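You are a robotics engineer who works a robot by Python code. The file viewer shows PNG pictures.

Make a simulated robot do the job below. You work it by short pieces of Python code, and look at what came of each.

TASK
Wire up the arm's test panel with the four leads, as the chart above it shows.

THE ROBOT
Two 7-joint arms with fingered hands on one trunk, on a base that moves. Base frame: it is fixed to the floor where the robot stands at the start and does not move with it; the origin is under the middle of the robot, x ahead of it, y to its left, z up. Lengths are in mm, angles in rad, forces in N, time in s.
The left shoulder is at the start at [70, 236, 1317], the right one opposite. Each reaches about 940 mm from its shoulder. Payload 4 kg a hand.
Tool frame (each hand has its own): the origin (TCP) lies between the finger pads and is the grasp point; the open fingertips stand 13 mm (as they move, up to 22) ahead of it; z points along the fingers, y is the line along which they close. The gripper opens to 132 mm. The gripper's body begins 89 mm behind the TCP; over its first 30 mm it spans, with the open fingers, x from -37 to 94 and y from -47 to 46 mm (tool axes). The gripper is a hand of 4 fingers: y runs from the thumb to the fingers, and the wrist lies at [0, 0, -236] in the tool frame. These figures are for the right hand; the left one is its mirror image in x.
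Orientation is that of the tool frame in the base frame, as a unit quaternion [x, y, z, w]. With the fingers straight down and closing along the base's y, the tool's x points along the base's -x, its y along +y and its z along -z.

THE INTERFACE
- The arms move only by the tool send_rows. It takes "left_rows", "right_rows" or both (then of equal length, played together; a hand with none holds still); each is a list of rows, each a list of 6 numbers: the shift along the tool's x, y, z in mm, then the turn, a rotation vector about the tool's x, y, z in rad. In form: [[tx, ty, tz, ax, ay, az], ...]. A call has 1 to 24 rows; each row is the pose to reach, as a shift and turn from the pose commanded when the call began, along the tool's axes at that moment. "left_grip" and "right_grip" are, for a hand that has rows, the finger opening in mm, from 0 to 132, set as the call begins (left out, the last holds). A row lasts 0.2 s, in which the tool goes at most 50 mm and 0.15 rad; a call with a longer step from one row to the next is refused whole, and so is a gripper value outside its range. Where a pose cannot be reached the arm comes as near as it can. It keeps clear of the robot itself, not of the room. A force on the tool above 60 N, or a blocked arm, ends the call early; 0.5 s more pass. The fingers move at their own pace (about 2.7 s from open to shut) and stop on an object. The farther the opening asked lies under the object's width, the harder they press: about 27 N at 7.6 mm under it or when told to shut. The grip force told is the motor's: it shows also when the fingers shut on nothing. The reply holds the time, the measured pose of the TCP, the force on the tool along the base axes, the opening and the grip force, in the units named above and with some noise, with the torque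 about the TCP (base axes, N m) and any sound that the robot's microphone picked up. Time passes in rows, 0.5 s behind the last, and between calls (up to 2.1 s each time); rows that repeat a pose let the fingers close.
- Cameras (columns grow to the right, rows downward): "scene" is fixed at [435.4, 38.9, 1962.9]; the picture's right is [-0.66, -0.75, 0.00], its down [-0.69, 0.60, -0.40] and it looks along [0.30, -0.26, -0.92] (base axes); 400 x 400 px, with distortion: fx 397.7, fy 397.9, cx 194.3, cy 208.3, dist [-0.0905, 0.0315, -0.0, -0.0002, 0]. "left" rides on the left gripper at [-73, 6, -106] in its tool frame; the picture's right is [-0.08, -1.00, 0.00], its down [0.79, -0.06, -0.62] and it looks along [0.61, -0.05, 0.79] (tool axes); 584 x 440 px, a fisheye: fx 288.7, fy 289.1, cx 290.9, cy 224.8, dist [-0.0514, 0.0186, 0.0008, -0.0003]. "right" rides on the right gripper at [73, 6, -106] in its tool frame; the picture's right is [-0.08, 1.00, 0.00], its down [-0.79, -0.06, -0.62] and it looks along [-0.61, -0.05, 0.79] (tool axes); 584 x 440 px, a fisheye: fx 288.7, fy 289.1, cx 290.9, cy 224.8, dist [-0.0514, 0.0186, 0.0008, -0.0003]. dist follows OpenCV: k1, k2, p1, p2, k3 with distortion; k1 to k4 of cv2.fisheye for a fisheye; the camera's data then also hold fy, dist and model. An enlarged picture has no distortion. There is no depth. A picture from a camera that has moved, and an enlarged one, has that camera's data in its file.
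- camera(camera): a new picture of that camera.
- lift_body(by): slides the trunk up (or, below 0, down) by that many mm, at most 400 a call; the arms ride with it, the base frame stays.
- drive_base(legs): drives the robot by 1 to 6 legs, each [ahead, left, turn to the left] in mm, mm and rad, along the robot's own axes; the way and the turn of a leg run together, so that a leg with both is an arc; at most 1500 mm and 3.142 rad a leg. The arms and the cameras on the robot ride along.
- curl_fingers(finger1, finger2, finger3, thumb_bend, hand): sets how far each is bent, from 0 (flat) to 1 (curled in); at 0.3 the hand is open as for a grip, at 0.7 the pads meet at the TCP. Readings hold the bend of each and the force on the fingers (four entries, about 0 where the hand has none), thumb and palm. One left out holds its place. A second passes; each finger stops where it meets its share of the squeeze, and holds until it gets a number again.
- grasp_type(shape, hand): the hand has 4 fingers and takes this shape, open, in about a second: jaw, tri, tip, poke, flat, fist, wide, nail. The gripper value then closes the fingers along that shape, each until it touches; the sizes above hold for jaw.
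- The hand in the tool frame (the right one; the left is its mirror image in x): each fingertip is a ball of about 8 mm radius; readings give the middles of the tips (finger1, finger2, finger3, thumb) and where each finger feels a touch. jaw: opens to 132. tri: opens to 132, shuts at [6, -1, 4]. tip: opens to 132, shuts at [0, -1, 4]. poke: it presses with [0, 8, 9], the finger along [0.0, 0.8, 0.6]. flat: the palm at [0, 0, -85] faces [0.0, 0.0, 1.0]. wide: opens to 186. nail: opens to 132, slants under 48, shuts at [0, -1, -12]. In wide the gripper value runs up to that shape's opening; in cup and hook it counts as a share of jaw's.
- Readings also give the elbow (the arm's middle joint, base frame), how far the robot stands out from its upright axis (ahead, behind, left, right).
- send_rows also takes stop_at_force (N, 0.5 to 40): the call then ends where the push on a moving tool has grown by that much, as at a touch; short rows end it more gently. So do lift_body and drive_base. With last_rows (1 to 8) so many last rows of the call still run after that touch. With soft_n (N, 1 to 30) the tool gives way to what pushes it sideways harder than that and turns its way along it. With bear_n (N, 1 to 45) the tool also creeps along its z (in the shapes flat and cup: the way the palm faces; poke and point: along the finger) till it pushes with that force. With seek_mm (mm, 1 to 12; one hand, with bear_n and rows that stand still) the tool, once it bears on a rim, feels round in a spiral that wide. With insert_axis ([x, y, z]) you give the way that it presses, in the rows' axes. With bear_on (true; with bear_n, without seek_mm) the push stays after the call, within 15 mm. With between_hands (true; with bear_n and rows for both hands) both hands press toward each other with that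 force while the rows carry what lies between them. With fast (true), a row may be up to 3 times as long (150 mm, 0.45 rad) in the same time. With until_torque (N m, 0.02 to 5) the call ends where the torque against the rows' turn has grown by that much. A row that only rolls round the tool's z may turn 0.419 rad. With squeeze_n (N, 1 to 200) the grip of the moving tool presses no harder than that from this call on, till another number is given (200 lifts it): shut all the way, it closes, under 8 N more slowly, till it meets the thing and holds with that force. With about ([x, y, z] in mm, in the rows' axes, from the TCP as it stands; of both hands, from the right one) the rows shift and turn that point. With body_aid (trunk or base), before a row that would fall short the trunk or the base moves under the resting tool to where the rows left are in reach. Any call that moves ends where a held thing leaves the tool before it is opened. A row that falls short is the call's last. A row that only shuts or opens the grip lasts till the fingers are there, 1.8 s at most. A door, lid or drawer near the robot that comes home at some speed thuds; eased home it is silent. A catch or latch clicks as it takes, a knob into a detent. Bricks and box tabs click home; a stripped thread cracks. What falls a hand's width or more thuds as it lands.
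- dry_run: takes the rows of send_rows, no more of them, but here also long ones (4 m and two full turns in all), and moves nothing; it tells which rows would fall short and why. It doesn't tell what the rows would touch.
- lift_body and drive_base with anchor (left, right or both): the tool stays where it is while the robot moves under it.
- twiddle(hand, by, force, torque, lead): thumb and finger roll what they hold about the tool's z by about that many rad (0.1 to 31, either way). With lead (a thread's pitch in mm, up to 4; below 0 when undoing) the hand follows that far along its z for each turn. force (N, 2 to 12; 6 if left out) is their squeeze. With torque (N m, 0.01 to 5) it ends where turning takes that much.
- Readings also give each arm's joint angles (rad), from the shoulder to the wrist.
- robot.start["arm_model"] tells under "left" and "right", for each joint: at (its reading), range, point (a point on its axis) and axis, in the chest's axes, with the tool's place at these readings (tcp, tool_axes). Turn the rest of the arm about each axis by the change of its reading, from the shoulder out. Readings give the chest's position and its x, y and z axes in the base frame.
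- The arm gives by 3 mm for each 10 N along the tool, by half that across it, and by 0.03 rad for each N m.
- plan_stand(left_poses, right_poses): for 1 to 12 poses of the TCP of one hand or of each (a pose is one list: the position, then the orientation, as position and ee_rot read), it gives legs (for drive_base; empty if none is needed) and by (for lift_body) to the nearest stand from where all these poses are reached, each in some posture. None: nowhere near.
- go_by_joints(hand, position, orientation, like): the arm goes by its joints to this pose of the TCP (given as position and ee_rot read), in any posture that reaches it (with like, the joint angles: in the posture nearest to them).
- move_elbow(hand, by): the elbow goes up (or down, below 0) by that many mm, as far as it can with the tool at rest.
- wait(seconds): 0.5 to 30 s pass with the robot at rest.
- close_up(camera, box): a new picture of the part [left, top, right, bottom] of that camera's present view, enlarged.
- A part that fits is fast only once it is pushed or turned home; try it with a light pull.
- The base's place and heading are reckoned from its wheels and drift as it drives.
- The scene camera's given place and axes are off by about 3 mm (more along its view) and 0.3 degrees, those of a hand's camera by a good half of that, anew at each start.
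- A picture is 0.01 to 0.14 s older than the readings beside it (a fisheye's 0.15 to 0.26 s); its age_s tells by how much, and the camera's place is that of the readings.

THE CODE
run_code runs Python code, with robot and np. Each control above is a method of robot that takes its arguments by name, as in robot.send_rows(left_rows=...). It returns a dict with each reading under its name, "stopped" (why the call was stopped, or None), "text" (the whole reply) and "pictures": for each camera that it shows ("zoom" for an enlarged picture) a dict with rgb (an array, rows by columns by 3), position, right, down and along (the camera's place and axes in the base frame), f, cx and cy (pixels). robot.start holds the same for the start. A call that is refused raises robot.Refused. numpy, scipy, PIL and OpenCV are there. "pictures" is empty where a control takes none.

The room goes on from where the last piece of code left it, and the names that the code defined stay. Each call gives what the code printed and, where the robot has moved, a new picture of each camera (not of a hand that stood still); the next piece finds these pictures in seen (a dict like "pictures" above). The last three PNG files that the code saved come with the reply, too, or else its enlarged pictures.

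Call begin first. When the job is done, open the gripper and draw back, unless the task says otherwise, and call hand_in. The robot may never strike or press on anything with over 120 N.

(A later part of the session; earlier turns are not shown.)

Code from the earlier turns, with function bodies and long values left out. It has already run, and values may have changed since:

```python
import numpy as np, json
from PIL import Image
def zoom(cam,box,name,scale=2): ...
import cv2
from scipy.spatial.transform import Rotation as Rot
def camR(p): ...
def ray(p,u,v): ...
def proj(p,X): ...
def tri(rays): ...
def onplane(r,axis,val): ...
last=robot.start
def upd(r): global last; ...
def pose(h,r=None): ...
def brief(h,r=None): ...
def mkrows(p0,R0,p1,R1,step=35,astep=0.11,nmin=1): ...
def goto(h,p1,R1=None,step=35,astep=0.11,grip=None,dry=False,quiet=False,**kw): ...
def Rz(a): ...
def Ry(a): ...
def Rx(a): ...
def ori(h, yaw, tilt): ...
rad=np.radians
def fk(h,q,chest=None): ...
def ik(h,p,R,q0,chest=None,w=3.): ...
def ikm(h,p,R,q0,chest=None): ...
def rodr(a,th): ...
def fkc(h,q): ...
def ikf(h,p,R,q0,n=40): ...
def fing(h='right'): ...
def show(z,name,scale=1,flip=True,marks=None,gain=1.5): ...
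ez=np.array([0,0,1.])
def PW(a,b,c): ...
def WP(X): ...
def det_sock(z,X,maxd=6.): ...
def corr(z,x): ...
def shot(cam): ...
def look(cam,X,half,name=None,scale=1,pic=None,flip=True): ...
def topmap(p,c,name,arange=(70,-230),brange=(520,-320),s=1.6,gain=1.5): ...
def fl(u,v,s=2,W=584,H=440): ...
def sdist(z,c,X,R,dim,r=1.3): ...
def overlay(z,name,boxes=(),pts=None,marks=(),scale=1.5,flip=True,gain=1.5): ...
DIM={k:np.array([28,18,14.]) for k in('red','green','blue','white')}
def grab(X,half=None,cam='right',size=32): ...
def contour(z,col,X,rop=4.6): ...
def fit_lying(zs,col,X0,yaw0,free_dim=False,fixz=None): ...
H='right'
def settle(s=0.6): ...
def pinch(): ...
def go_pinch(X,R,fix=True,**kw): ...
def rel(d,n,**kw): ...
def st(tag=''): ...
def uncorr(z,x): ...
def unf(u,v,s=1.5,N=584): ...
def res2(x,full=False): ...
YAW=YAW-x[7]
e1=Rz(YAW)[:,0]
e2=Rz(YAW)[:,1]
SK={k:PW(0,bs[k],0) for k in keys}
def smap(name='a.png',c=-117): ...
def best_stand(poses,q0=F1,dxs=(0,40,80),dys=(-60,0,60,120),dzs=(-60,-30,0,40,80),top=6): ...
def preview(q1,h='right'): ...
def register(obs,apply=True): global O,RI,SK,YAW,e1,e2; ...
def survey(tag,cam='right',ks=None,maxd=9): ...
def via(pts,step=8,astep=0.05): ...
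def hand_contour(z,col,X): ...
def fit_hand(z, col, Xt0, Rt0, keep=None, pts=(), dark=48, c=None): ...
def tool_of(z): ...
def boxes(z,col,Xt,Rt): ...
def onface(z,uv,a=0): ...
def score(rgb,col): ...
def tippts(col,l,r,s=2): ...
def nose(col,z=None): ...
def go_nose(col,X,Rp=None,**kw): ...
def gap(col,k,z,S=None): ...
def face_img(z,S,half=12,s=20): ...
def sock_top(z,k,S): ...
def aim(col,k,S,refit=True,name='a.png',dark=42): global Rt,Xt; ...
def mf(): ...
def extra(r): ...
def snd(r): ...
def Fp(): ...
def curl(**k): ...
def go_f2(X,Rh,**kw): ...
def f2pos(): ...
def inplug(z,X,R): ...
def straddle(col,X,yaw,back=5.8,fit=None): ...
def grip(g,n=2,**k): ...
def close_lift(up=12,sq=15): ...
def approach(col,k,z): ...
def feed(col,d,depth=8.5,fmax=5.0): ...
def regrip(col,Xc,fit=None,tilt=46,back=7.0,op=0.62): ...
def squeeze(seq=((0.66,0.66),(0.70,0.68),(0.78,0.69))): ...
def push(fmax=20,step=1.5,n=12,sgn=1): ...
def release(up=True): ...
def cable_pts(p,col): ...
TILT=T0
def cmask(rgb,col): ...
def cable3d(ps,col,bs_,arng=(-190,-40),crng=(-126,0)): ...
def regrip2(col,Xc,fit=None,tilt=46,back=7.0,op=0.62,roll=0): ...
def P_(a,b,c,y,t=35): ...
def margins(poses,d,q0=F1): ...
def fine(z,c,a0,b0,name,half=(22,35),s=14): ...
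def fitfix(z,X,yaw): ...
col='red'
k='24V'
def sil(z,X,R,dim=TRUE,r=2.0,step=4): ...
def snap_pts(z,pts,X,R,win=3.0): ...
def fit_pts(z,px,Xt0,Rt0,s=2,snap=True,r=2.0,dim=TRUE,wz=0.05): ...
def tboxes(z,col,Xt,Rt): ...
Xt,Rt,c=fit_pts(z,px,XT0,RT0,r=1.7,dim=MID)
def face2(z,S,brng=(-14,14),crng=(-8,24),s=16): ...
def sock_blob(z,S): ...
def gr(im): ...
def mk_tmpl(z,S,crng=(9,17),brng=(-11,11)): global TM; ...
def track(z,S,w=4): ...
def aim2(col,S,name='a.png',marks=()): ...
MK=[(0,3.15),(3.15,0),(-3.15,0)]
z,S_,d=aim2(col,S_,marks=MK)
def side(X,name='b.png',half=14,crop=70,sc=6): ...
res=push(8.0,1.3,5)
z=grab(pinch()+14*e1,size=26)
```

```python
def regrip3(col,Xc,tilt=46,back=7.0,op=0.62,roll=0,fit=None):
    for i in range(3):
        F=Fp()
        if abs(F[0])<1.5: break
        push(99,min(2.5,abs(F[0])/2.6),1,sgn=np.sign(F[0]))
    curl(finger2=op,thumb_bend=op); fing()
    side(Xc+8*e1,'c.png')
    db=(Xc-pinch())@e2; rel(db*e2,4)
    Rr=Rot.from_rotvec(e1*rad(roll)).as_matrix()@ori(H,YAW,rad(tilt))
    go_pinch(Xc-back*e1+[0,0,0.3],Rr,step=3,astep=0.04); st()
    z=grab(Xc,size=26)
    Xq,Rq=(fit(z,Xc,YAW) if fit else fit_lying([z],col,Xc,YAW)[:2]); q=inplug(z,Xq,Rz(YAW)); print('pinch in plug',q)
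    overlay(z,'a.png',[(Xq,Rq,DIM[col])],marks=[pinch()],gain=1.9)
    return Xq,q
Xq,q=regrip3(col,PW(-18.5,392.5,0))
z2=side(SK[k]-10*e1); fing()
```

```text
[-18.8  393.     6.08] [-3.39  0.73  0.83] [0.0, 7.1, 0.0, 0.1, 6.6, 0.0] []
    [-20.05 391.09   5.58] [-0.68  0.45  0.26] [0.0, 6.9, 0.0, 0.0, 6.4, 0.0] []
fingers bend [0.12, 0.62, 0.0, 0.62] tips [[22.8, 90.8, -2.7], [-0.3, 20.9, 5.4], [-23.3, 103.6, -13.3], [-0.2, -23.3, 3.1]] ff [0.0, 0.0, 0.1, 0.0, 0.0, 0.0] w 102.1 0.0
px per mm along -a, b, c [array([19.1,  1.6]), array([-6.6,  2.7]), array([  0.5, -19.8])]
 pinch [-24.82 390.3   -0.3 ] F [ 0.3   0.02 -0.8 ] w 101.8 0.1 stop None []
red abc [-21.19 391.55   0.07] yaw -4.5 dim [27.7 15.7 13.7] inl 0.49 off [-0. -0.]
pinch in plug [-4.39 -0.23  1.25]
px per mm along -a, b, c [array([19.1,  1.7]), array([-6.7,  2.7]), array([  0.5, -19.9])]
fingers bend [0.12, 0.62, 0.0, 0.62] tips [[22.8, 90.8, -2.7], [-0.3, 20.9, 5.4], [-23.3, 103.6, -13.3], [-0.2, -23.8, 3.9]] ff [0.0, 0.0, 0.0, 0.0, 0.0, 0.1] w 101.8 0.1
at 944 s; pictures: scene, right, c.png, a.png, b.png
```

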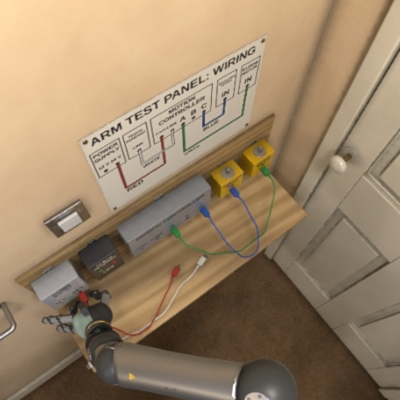

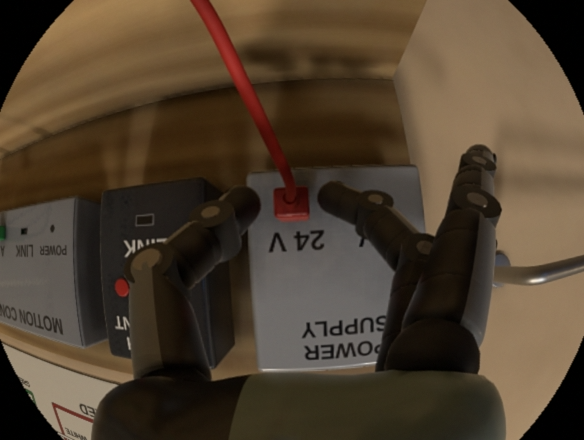

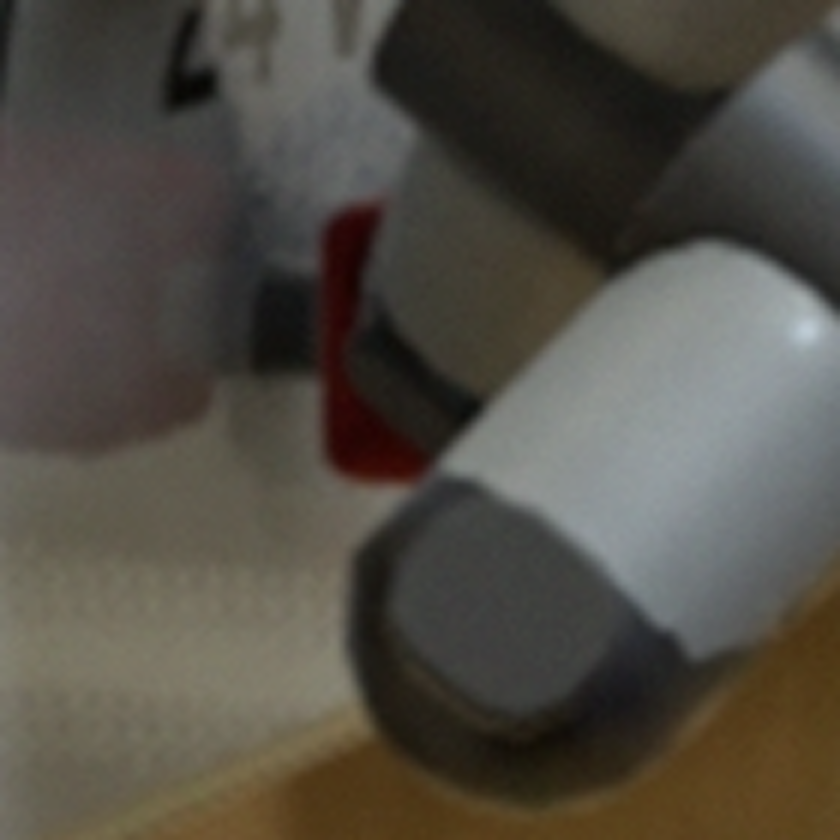

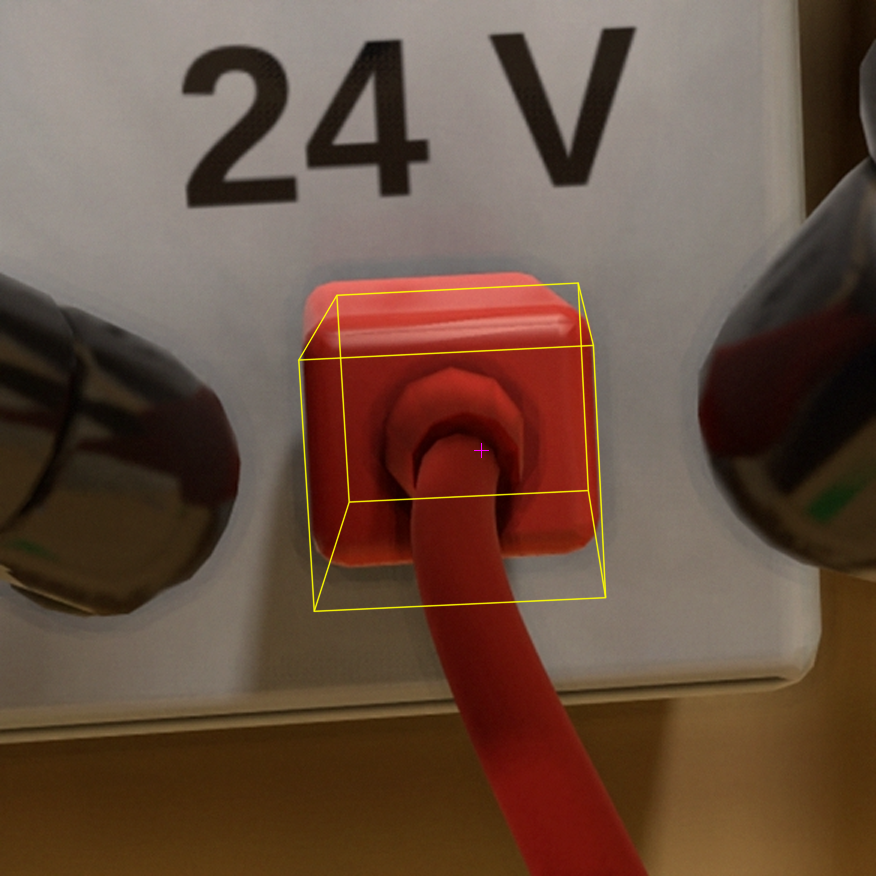

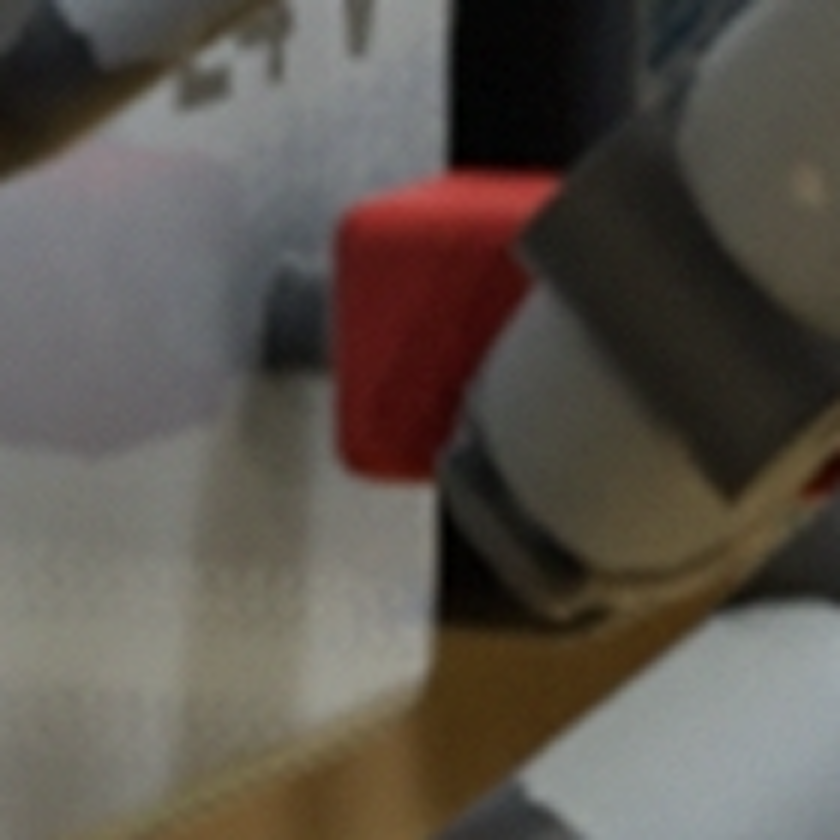

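```python
rel(1.2*e2+1.2*ez,3); settle(); st()
grip(22,squeeze_n=200); grip(0,squeeze_n=200); curl(finger1=0,finger3=0); settle(); fing(); st(); print(Fp(), last['right_touch'])
res=push(22,1.6,14); print(res)
z2=side(SK[k]-10*e1); z=grab(pinch()+10*e1,size=26); show(z,'a.png',1.5,gain=1.9)
```

```text
pinch [-24.18 392.35  -0.  ] F [-0.45 -0.64 -1.1 ] w 101.8 0.1 stop None []
tip bend [0.04, 0.63, 0.01, 0.63] tips [[23.8, 98.6, -8.7], [-0.3, 19.0, 5.2], [-23.0, 102.6, -12.3], [-0.1, -19.7, 3.2]] ff [0.0, 0.1, 0.0, 0.0, 0.0, 0.1] w 22.4 0.2
tip bend [0.15, 0.68, 0.15, 0.66] tips [[23.0, 88.9, -1.3], [0.2, 12.7, 4.3], [-23.1, 88.8, 0.1], [-0.6, -14.4, 3.1]] ff [0.0, 24.7, 0.0, 0.1, 24.1, 0.0] w 13.0 27.1
fingers bend [0.06, 0.68, 0.0, 0.66] tips [[23.4, 98.0, -7.9], [0.2, 12.7, 4.3], [-23.2, 104.8, -12.7], [-0.6, -14.4, 3.1]] ff [0.0, 24.7, 0.1, 0.0, 24.1, 0.0] w 100.3 24.6
 pinch [-23.69 392.49  -0.2 ] F [ 2.02 -0.14 -0.7 ] w 100.3 24.6 stop None []
[1.5  0.76 0.47] [None, [-0.5, 8.5, 3.5], None, [-0.1, -8.0, 3.0]]
    [-23.59 391.19  -0.1 ] [-2.23  0.08  0.27] [0.1, 24.7, 0.1, 0.0, 24.9, 0.0] []
    [-23.09 391.11   0.29] [-7.47  0.08 -0.19] [0.0, 25.6, 0.0, 0.1, 25.6, 0.0] []
    [-23.96 393.25  -0.11] [-9.9  -0.62  0.16] [0.0, 25.7, 0.0, 0.0, 26.5, 0.0] []
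    [-22.79 392.46   0.99] [-11.24   0.1   -0.1 ] [0.1, 26.6, 0.0, 0.0, 26.4, 0.0] []
    [-18.77 392.27   1.59] [-8.89 -0.31  0.15] [0.0, 26.2, 0.0, 0.0, 26.4, 0.0] ['heard: snap']
snap
px per mm along -a, b, c [array([19.1,  1.6]), array([-6.7,  2.7]), array([  0.5, -19.8])]
at 955 s; pictures: scene, right, b.png, a.png
```

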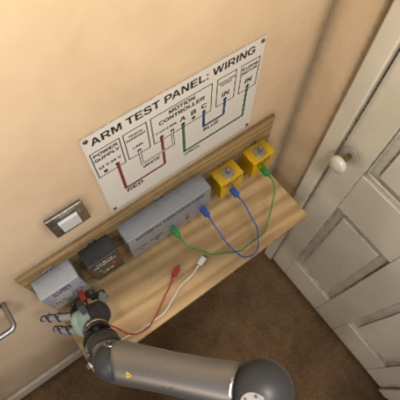

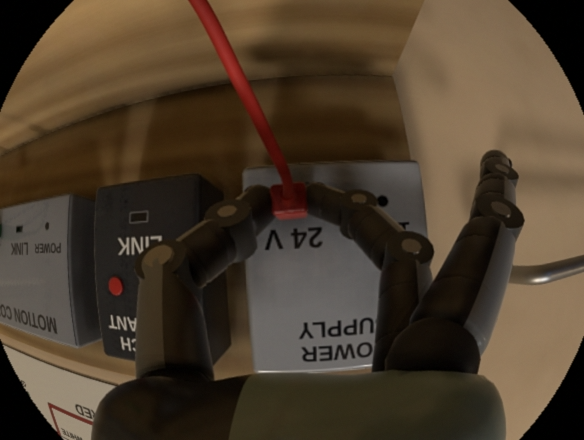

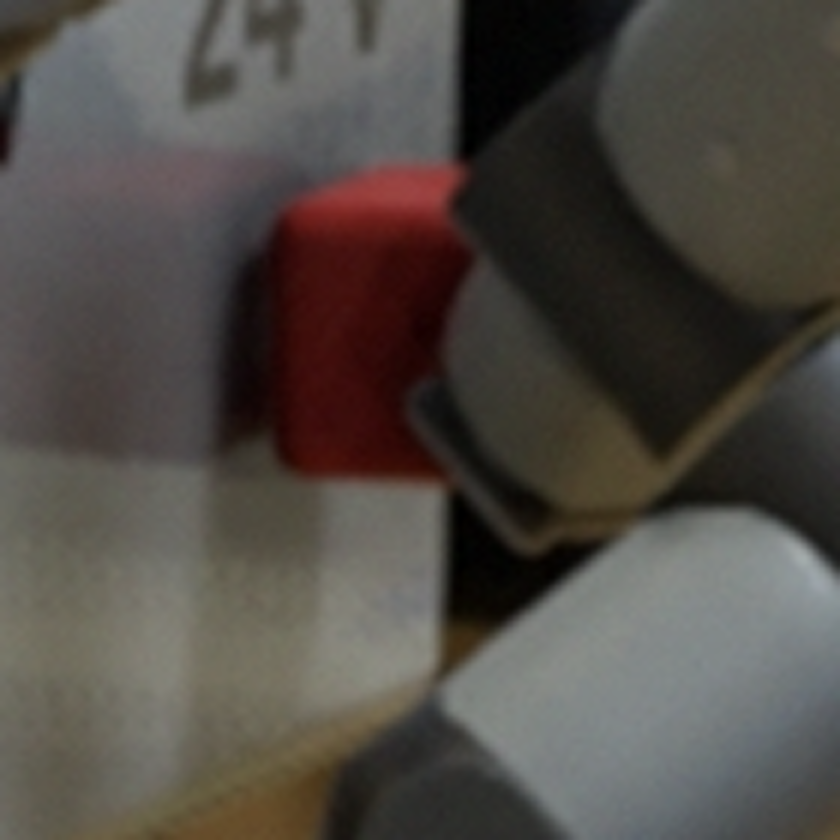

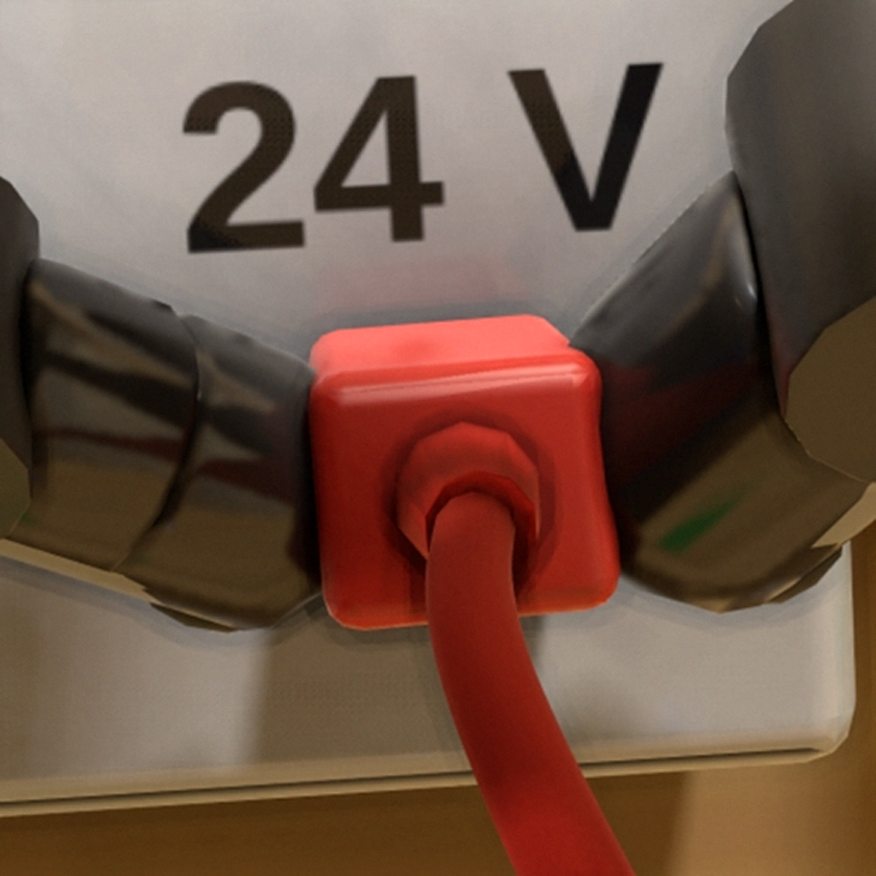

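```python
rel(-1.2*ez+1.0*e1,3); settle(); print(Fp()); push(16,1.8,6); z2=side(SK[k]-10*e1,'a.png')
push(3.0,1.8,12,sgn=-1); push(15,2.2,10); release()
z2=side(SK[k]-10*e1,'b.png'); smap('c.png');
```

```text
[-8.37 -0.23  0.29]
    [-18.55 392.09  -0.31] [-10.74   0.06   0.65] [0.0, 26.6, 0.0, 0.0, 26.7, 0.1] []
    [-18.36 392.1   -0.32] [-13.83  -0.78   0.57] [0.1, 27.0, 0.1, 0.0, 27.7, 0.0] []
    [-17.15 392.1   -0.42] [-20.14  -0.05   1.23] [0.1, 28.4, 0.0, 0.0, 28.9, 0.0] []
px per mm along -a, b, c [array([19.1,  1.6]), array([-6.7,  2.7]), array([  0.5, -19.9])]
    [-17.45 392.18  -0.21] [-16.09  -0.51   0.31] [0.0, 27.8, 0.0, 0.0, 28.5, 0.1] []
    [-18.03 390.63  -1.41] [-11.1    1.16   0.48] [0.0, 27.9, 0.0, 0.0, 26.6, 0.1] []
    [-18.13 390.62  -1.4 ] [-8.28  0.58 -0.36] [0.1, 27.6, 0.0, 0.1, 26.6, 0.0] []
    [-18.33 390.61  -1.3 ] [-5.38  0.98 -0.15] [0.1, 27.3, 0.0, 0.0, 25.9, 0.0] []
    [-19.99 391.68   1.22] [-0.91  1.   -0.09] [0.0, 26.2, 0.0, 0.0, 25.2, 0.0] []
    [-20.31 391.85   1.52] [ 2.04 -0.06  0.21] [0.0, 25.0, 0.0, 0.0, 25.3, 0.0] []
    [-20.09 392.88   1.72] [ 6.93 -1.02 -0.8 ] [0.0, 23.7, 0.1, 0.1, 24.4, 0.0] []
    [-19.97 392.58   1.42] [4.69 0.82 0.05] [0.0, 24.3, 0.0, 0.0, 24.1, 0.0] []
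    [-19.1  394.26   1.61] [-1.81 -0.03 -0.47] [0.0, 24.9, 0.0, 0.0, 24.8, 0.0] []
    [-18.82 394.38   1.4 ] [-6.17 -0.63 -0.12] [0.0, 24.9, 0.0, 0.0, 25.7, 0.0] []
    [-18.5  391.59  -1.4 ] [-10.5   -1.24   0.22] [0.1, 25.2, 0.0, 0.0, 26.6, 0.0] []
    [-18.2  391.42  -1.31] [-13.59  -0.46  -0.34] [0.0, 26.1, 0.0, 0.0, 26.8, 0.0] []
    [-17.89 391.35   0.59] [-18.51  -0.02  -1.51] [0.1, 27.2, 0.0, 0.0, 27.1, 0.1] []
    [-18.38 391.32   0.39] [-11.67   0.86   0.1 ] [0.0, 26.9, 0.1, 0.0, 26.2, 0.0] []
    [-18.43 392.1   -0.59] [-4.42 -1.   -0.08] [0.0, 26.0, 0.0, 0.0, 26.2, 0.0] []
    [-18.81 391.87  -0.48] [ 0.93  2.42 -0.11] [0.0, 26.5, 0.1, 0.0, 24.3, 0.0] []
tip bend [0.01, 0.61, 0.0, 0.61] tips [[22.7, 102.0, -12.9], [0.2, 22.9, 5.1], [-23.0, 102.9, -11.7], [0.3, -24.3, 3.8]] ff [0.1, 0.0, 0.1, 0.1, 0.0, 0.0] w 30.1 0.1
 pinch [-20.26 392.36   0.71] F [-0.36 -0.53 -0.3 ] w 30.1 0.1 stop None []
 pinch [-39.75 391.52  27.31] F [-1.06  0.72  0.4 ] w 30.1 0.0 stop None []
px per mm along -a, b, c [array([19.1,  1.6]), array([-6.7,  2.7]), array([  0.5, -19.9])]
at 979 s; pictures: scene, right, a.png, b.png, c.png
```

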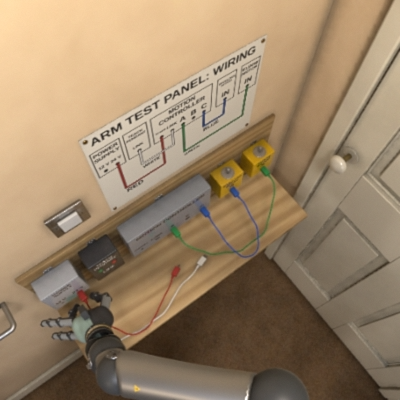

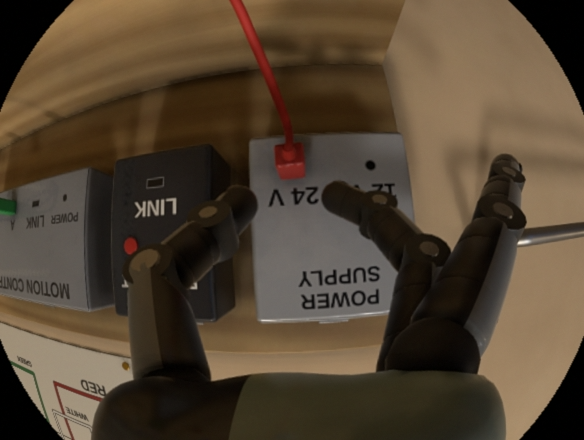

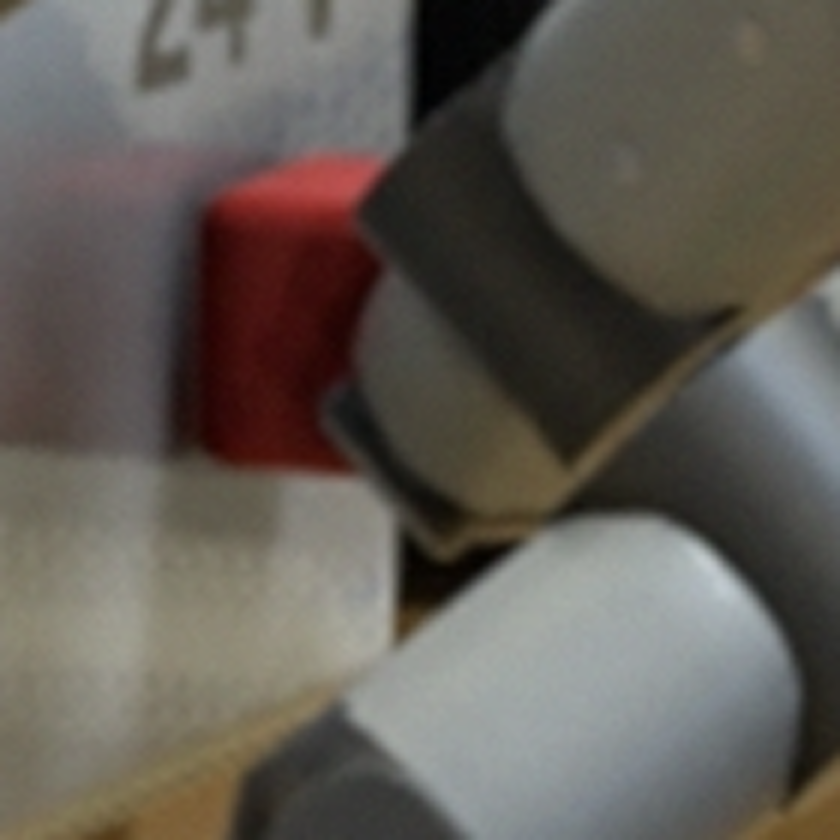

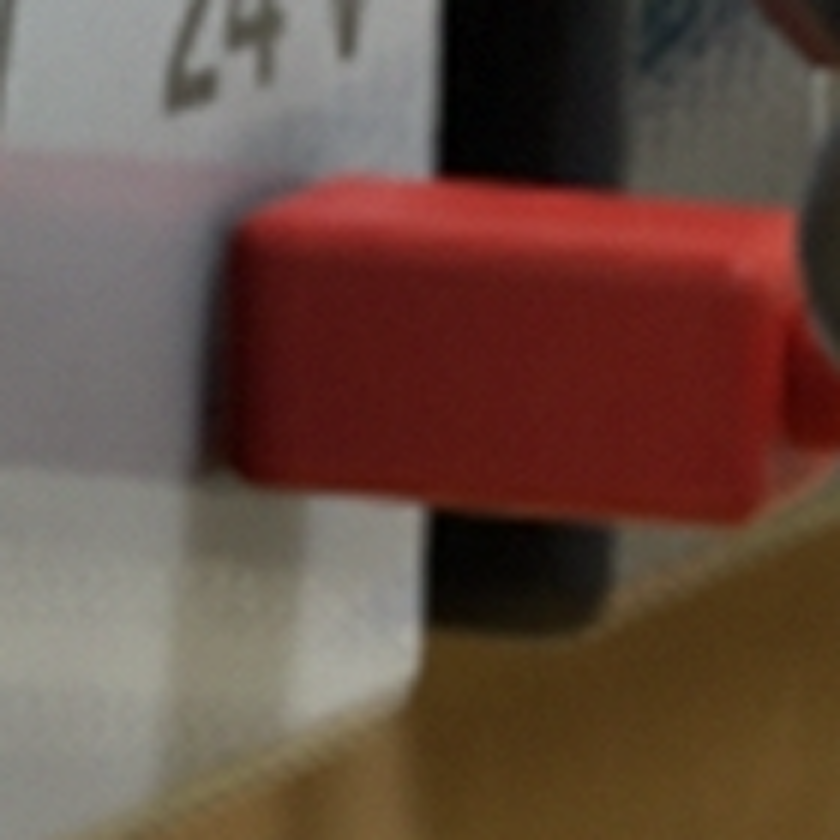

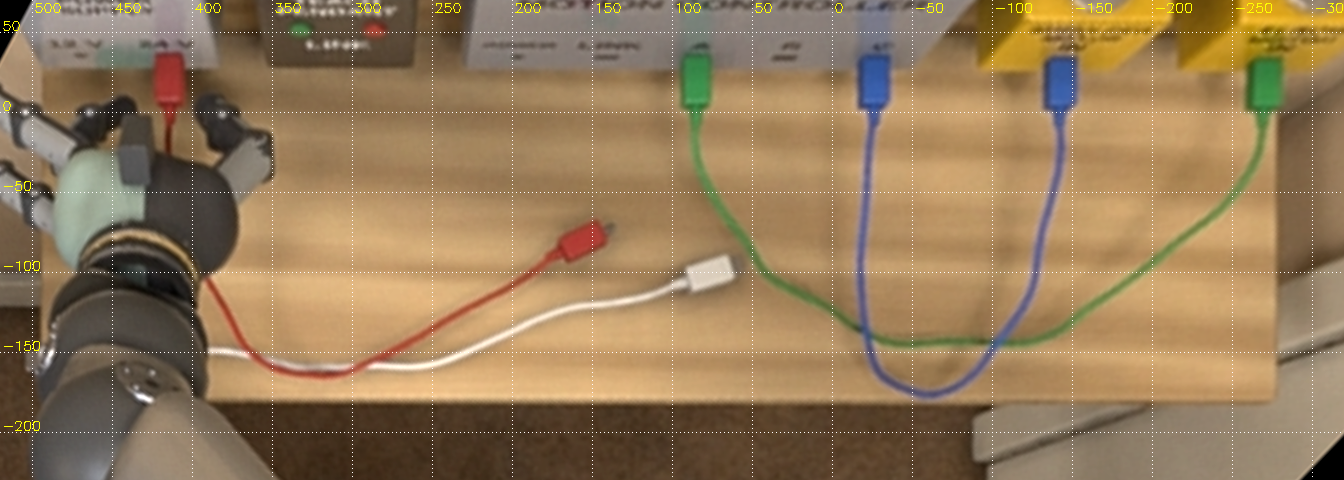

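```python
ok=via([(-100,380,60,0),(-135,250,50,-40),(-115,165,-10,-65),(-113,150,-85,-65)],step=12,astep=0.07); grip(24); brief('right')
X0=PW(-75,150,-118)
z=grab(X0); X,R,dim,cs=fit_lying([z],col,X0,YAW+rad(-65),fixz=X0[2])
overlay(z,'a.png',[(X,R,DIM[col])],cs[0],marks=[pinch()]); z2=look('left',PW(-90,200,-60),40,'b.png',1.5)
```

```text
(-100, 380, 60, 0) pinch [-100.73  381.84   61.14] F [-0.38 -0.33 -0.4 ] w 30.1 0.0 stop None []
(-135, 250, 50, -40) pinch [-133.79  248.59   49.95] F [-0.25 -0.62  0.6 ] w 30.2 0.1 stop None []
(-115, 165, -10, -65) pinch [-118.39  166.41   -9.06] F [ 0.83 -0.34  0.7 ] w 30.2 0.1 stop None []
(-113, 150, -85, -65) pinch [-111.88  148.14  -85.64] F [0.4  0.03 0.1 ] w 30.2 0.2 stop None []
tip bend [0.0, 0.63, 0.0, 0.63] tips [[23.3, 102.7, -11.7], [0.5, 20.3, 5.2], [-23.0, 102.9, -11.7], [-0.3, -20.7, 3.8]] ff [0.0, 0.0, 0.1, 0.0, 0.0, 0.1] w 22.9 0.1
right t 988.1 p [659.8, -114.3, 863.5] F [-0.2, -1.4, -0.3] T [0.0, -0.08, -0.01] w 22.9 0.1 stop None elb [376.4, -34.7, 1274.4] q [-0.463, 2.264, 0.11, 1.976, -1.133, -0.187, 1.925]
red abc [ -76.33  147.26 -118.  ] yaw -63.0 dim [27.7 15.7 13.7] inl 0.59 off [-0.02 -0.44]
at 989 s; pictures: scene, right, a.png, b.png
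```

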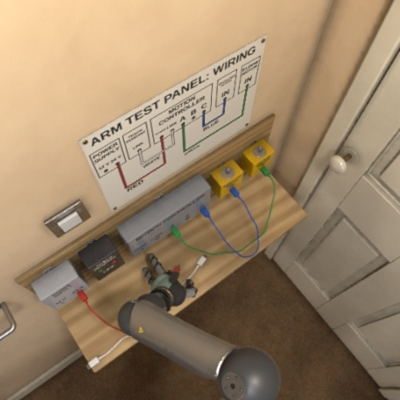

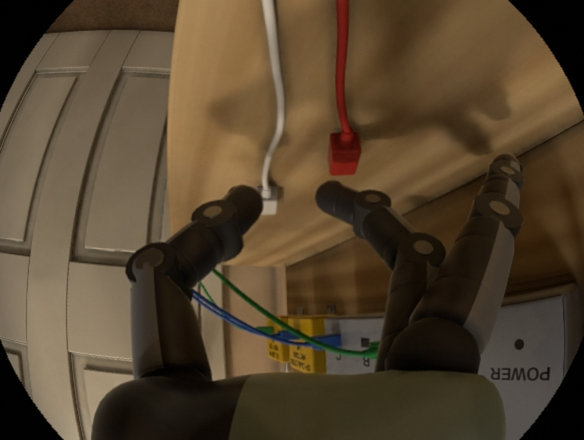

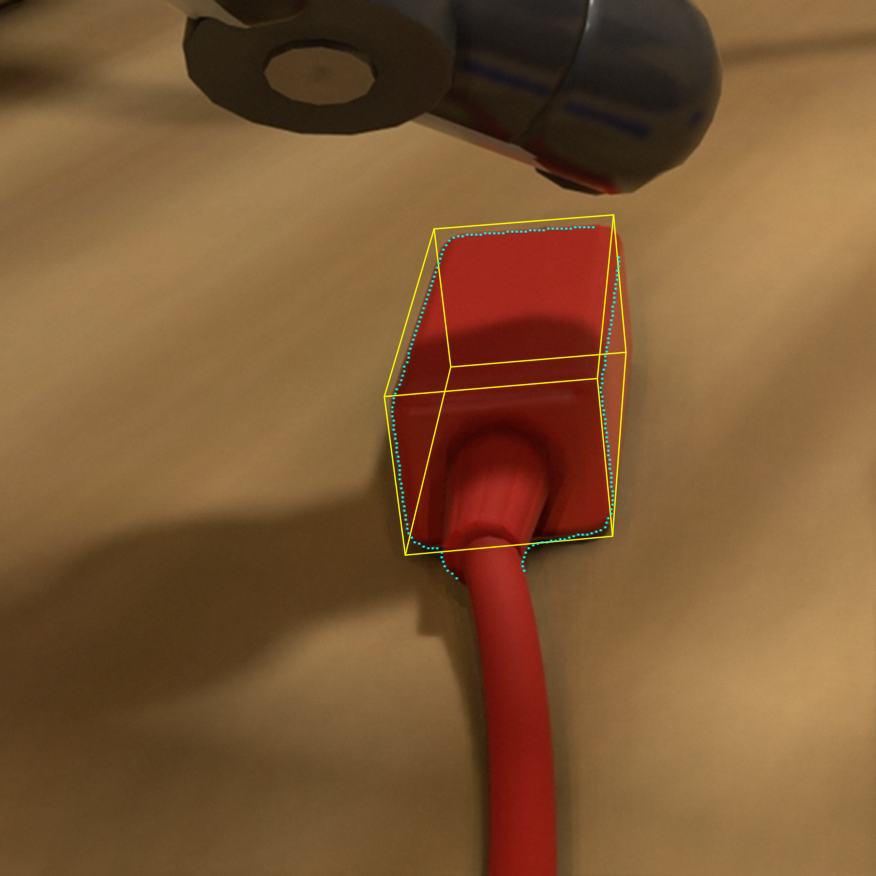

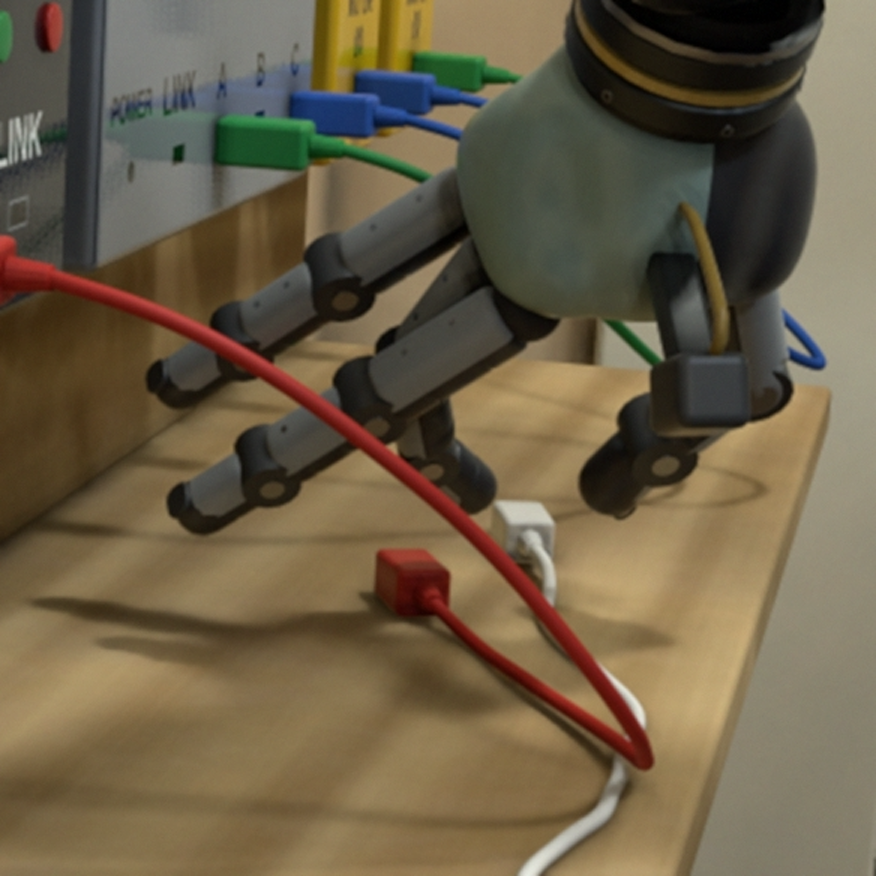

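```python
def fitfix(z,X,yaw):
    d0=DIM[col].copy(); DIM[col]=np.array([27.4,15.2,13.6])
    out=fit_lying([z],col,X,yaw,fixz=PW(0,0,-118)[2])[:2]; DIM[col]=d0
    return out
go_pinch(PW(-78,151,-98),ori(H,YAW+rad(-64),TILT),step=5,astep=0.04,stop_at_force=3); st()
z=grab(X); X,R=fitfix(z,X,YAW+rad(-64)); yaw=np.arctan2(R[1,0],R[0,0])
X,R=straddle(col,X,yaw,back=4.0,fit=fitfix)
fing(); z2=look('left',pinch()+[0,0,30],25,'b.png',1.5)
```

```text
pinch [-79.2  151.47 -97.17] F [-0.22  0.18 -0.1 ] w 24.0 0.0 stop None []
red abc [ -78.36  150.28 -118.  ] yaw -64.2 dim [27.4 15.2 13.6] inl 0.85 off [0.   0.08]
 pinch [ -80.45  154.66 -105.95] F [ 0.43 -0.37  0.2 ] w 24.0 0.1 stop None []
red abc [ -78.48  150.88 -118.  ] yaw -64.0 dim [27.4 15.2 13.6] inl 0.76 off [0.02 0.48]
pinch in plug [-6.01 -0.32 13.73]
touch pinch [ -79.35  153.44 -114.35] F [-1.05  0.62  1.  ] w 24.1 0.1 stop stopped in row 12 (right hand): the force on the tool changed by as much as was asked; the commanded pose now lies on the row's line, as far along as the tool got []
[None, None, None, [6.6, -24.6, 15.6]] [-0.02  0.3   0.9 ]
red abc [ -78.52  150.28 -118.  ] yaw -64.3 dim [27.4 15.2 13.6] inl 0.76 off [0.01 0.15]
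pinch in plug [-4.29 -0.29  5.56]
tip bend [0.0, 0.63, 0.01, 0.63] tips [[23.3, 102.7, -11.7], [0.5, 20.3, 5.2], [-23.0, 102.9, -11.7], [-0.2, -21.5, 4.8]] ff [0.0, 0.0, 0.1, 0.1, 0.9, 0.1] w 23.6 0.1
at 1000 s; pictures: scene, right, a.png, b.png
```

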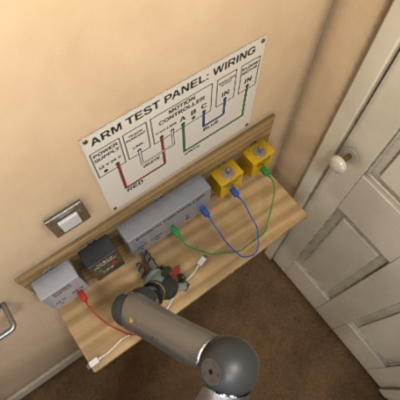

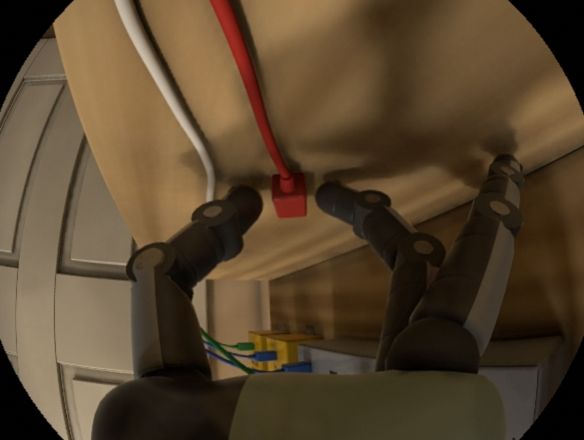

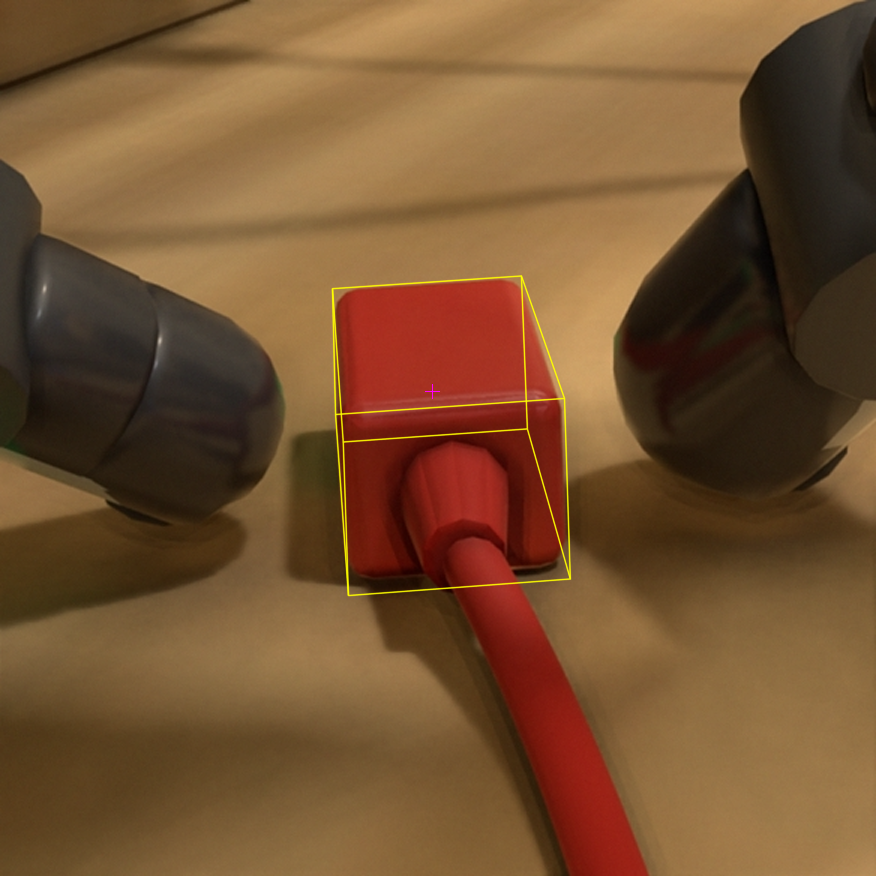

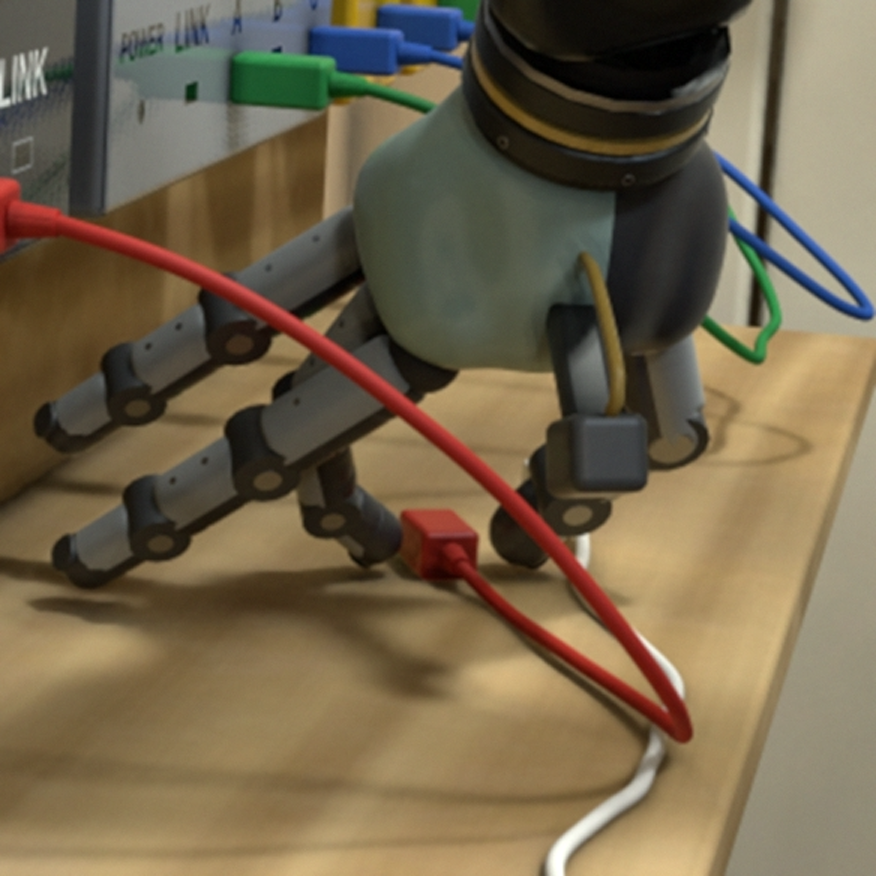

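```python
z=close_lift(); show(z,'a.png',1.5)
for a,b,c_,y in [(-81,153,-88,-55),(-84,156,-78,-30)]:
    go_pinch(PW(a,b,c_),ori(H,YAW+rad(y),TILT),step=5,astep=0.04,fix=False); st(); fing()
z2=look('left',PW(-110,250,-70),40,'b.png',1.5); smap('c.png');
```

```text
tip bend [0.12, 0.67, 0.16, 0.66] tips [[23.1, 92.3, -3.3], [-0.3, 12.7, 4.8], [-23.2, 88.7, -1.7], [-0.3, -15.1, 3.1]] ff [2.2, 8.2, 0.1, 0.1, 8.3, 0.1] w 11.9 13.4
tip bend [0.15, 0.67, 0.21, 0.66] tips [[23.0, 89.0, -1.9], [-0.3, 12.7, 4.8], [-23.2, 82.1, 2.1], [-0.3, -15.1, 3.1]] ff [3.4, 14.0, 0.0, 0.0, 14.0, 0.1] w 12.3 15.1
[0.61 0.36 2.25]
tip bend [0.25, 0.67, 0.27, 0.66] tips [[23.1, 80.3, 3.5], [-0.3, 12.7, 4.8], [-23.4, 77.0, 4.8], [-0.2, -15.6, 2.8]] ff [0.0, 6.0, 0.0, 0.1, 6.0, 0.0] w 12.5 6.5
lift pinch [ -79.34  154.46 -102.26] F [-0.15 -0.61 -0.4 ] w 97.8 5.8 stop None []
fingers bend [0.09, 0.67, 0.02, 0.66] tips [[22.7, 94.2, -5.2], [-0.3, 12.7, 4.8], [-22.9, 101.7, -13.2], [-0.2, -15.6, 2.8]] ff [0.0, 5.8, 0.1, 0.1, 6.0, 0.0] w 97.8 5.8
[None, [0.2, 7.8, 4.5], None, [-0.7, -8.5, 3.9]]
 pinch [-80.02 150.26 -87.46] F [-0.01  0.1   0.3 ] w 97.8 5.8 stop None []
fingers bend [0.09, 0.67, 0.02, 0.66] tips [[22.7, 94.2, -5.2], [-0.3, 12.7, 4.8], [-22.9, 101.7, -13.2], [-0.2, -15.6, 2.8]] ff [0.0, 5.8, 0.0, 0.0, 5.9, 0.0] w 97.8 5.8
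 pinch [-84.85 155.95 -77.76] F [-0.65  0.55  0.  ] w 97.8 6.1 stop None []
fingers bend [0.09, 0.67, 0.02, 0.66] tips [[22.7, 94.2, -5.2], [-0.3, 12.7, 4.8], [-22.9, 101.7, -13.2], [-0.2, -15.6, 2.8]] ff [0.0, 5.8, 0.1, 0.0, 5.8, 0.0] w 97.8 6.1
at 1010 s; pictures: scene, right, a.png, b.png, c.png
```

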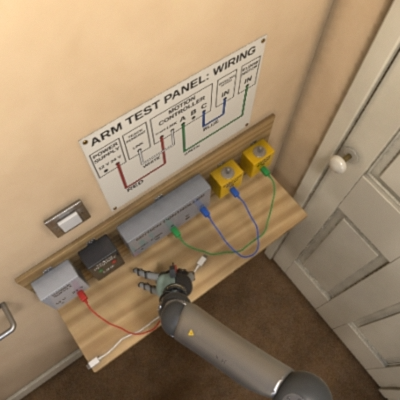

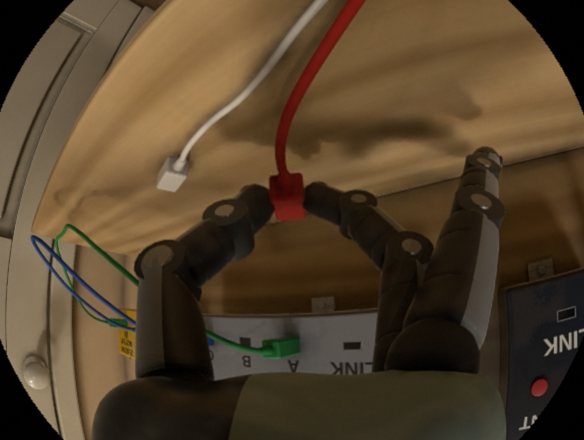

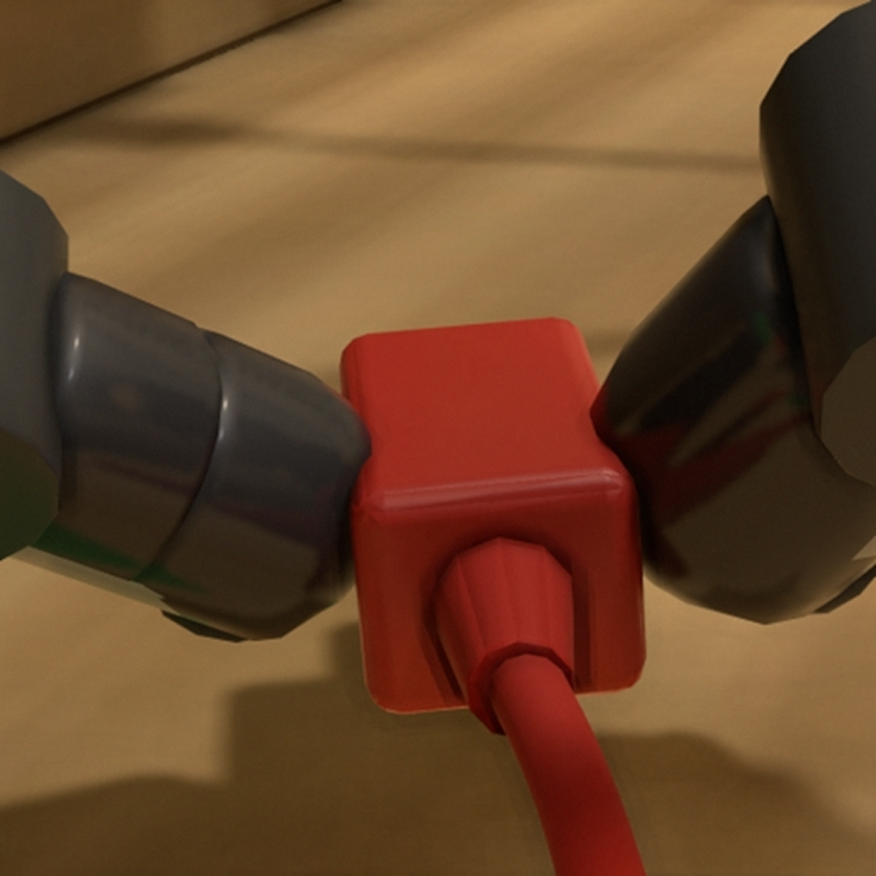

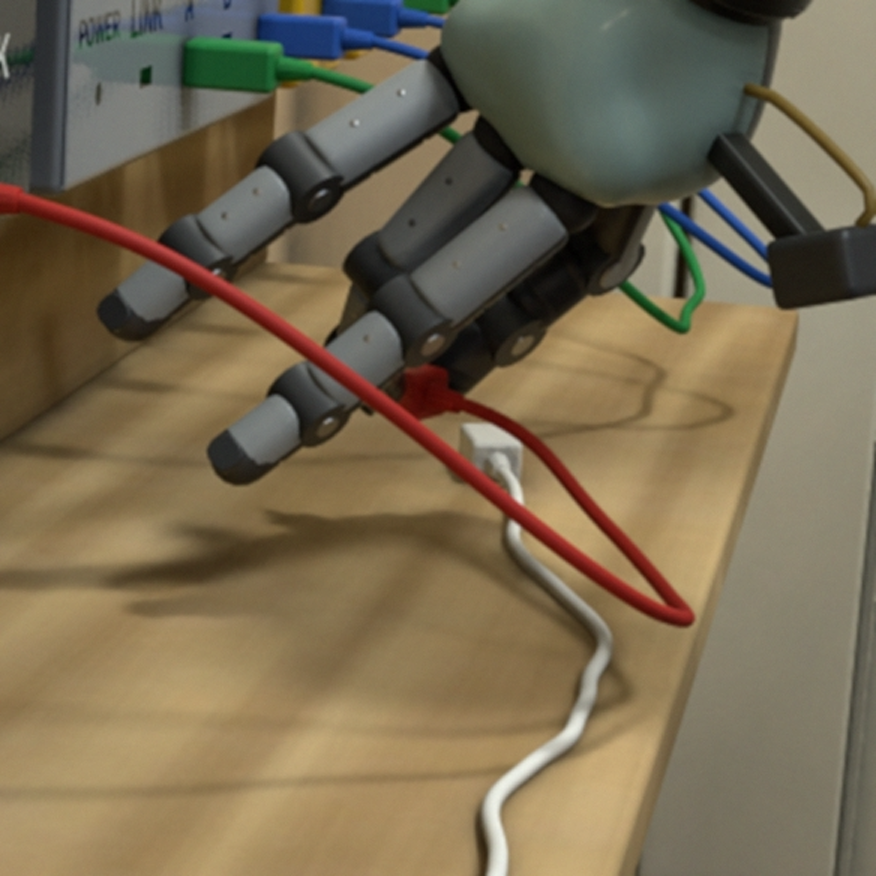

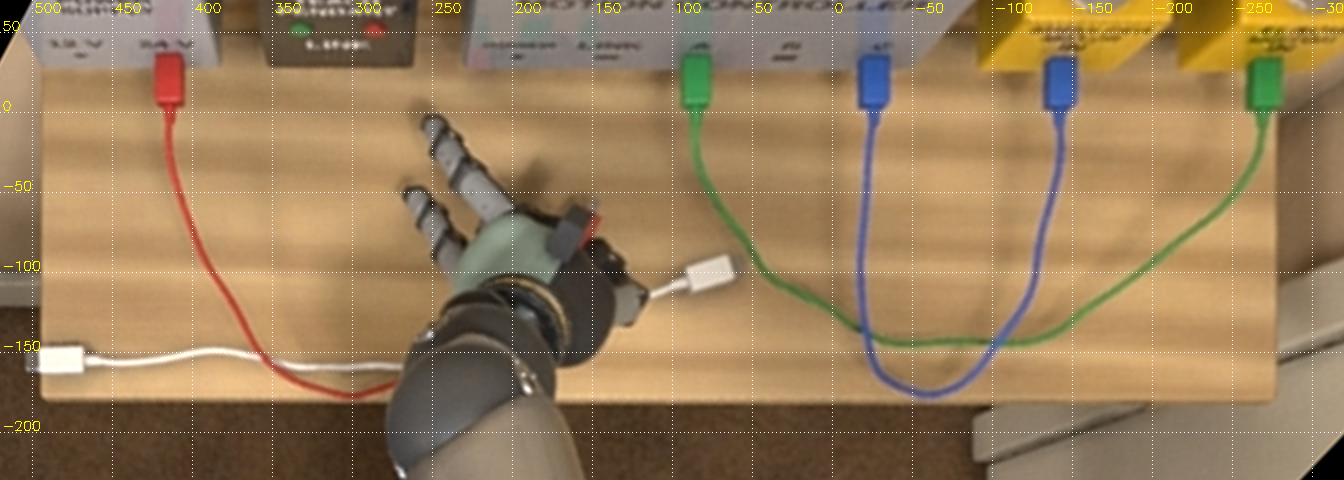

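```python
ok=via([(-84,175,-20,-15),(-62,198,4,0)],step=7,astep=0.04); k='POWER'
curl(finger1=0,finger3=0); fing()
z=grab(pinch()+15*e1,size=26); show(z,'a.png',2,gain=2.2)
z2=look('left',PW(-80,230,0),30,'b.png',1.5)
```

```text
(-84, 175, -20, -15) pinch [-84.23 176.98 -19.86] F [ 0.89  0.17 -1.  ] w 97.8 5.4 stop None []
(-62, 198, 4, 0) pinch [-60.37 197.82   4.56] F [-0.31  0.18 -0.7 ] w 97.8 5.6 stop None []
fingers bend [0.07, 0.67, 0.0, 0.66] tips [[22.2, 96.2, -7.2], [-0.3, 12.7, 4.8], [-22.8, 103.4, -12.8], [-0.2, -15.6, 2.8]] ff [0.0, 5.8, 0.0, 0.1, 5.7, 0.1] w 99.8 5.5
at 1016 s; pictures: scene, right, a.png, b.png
```

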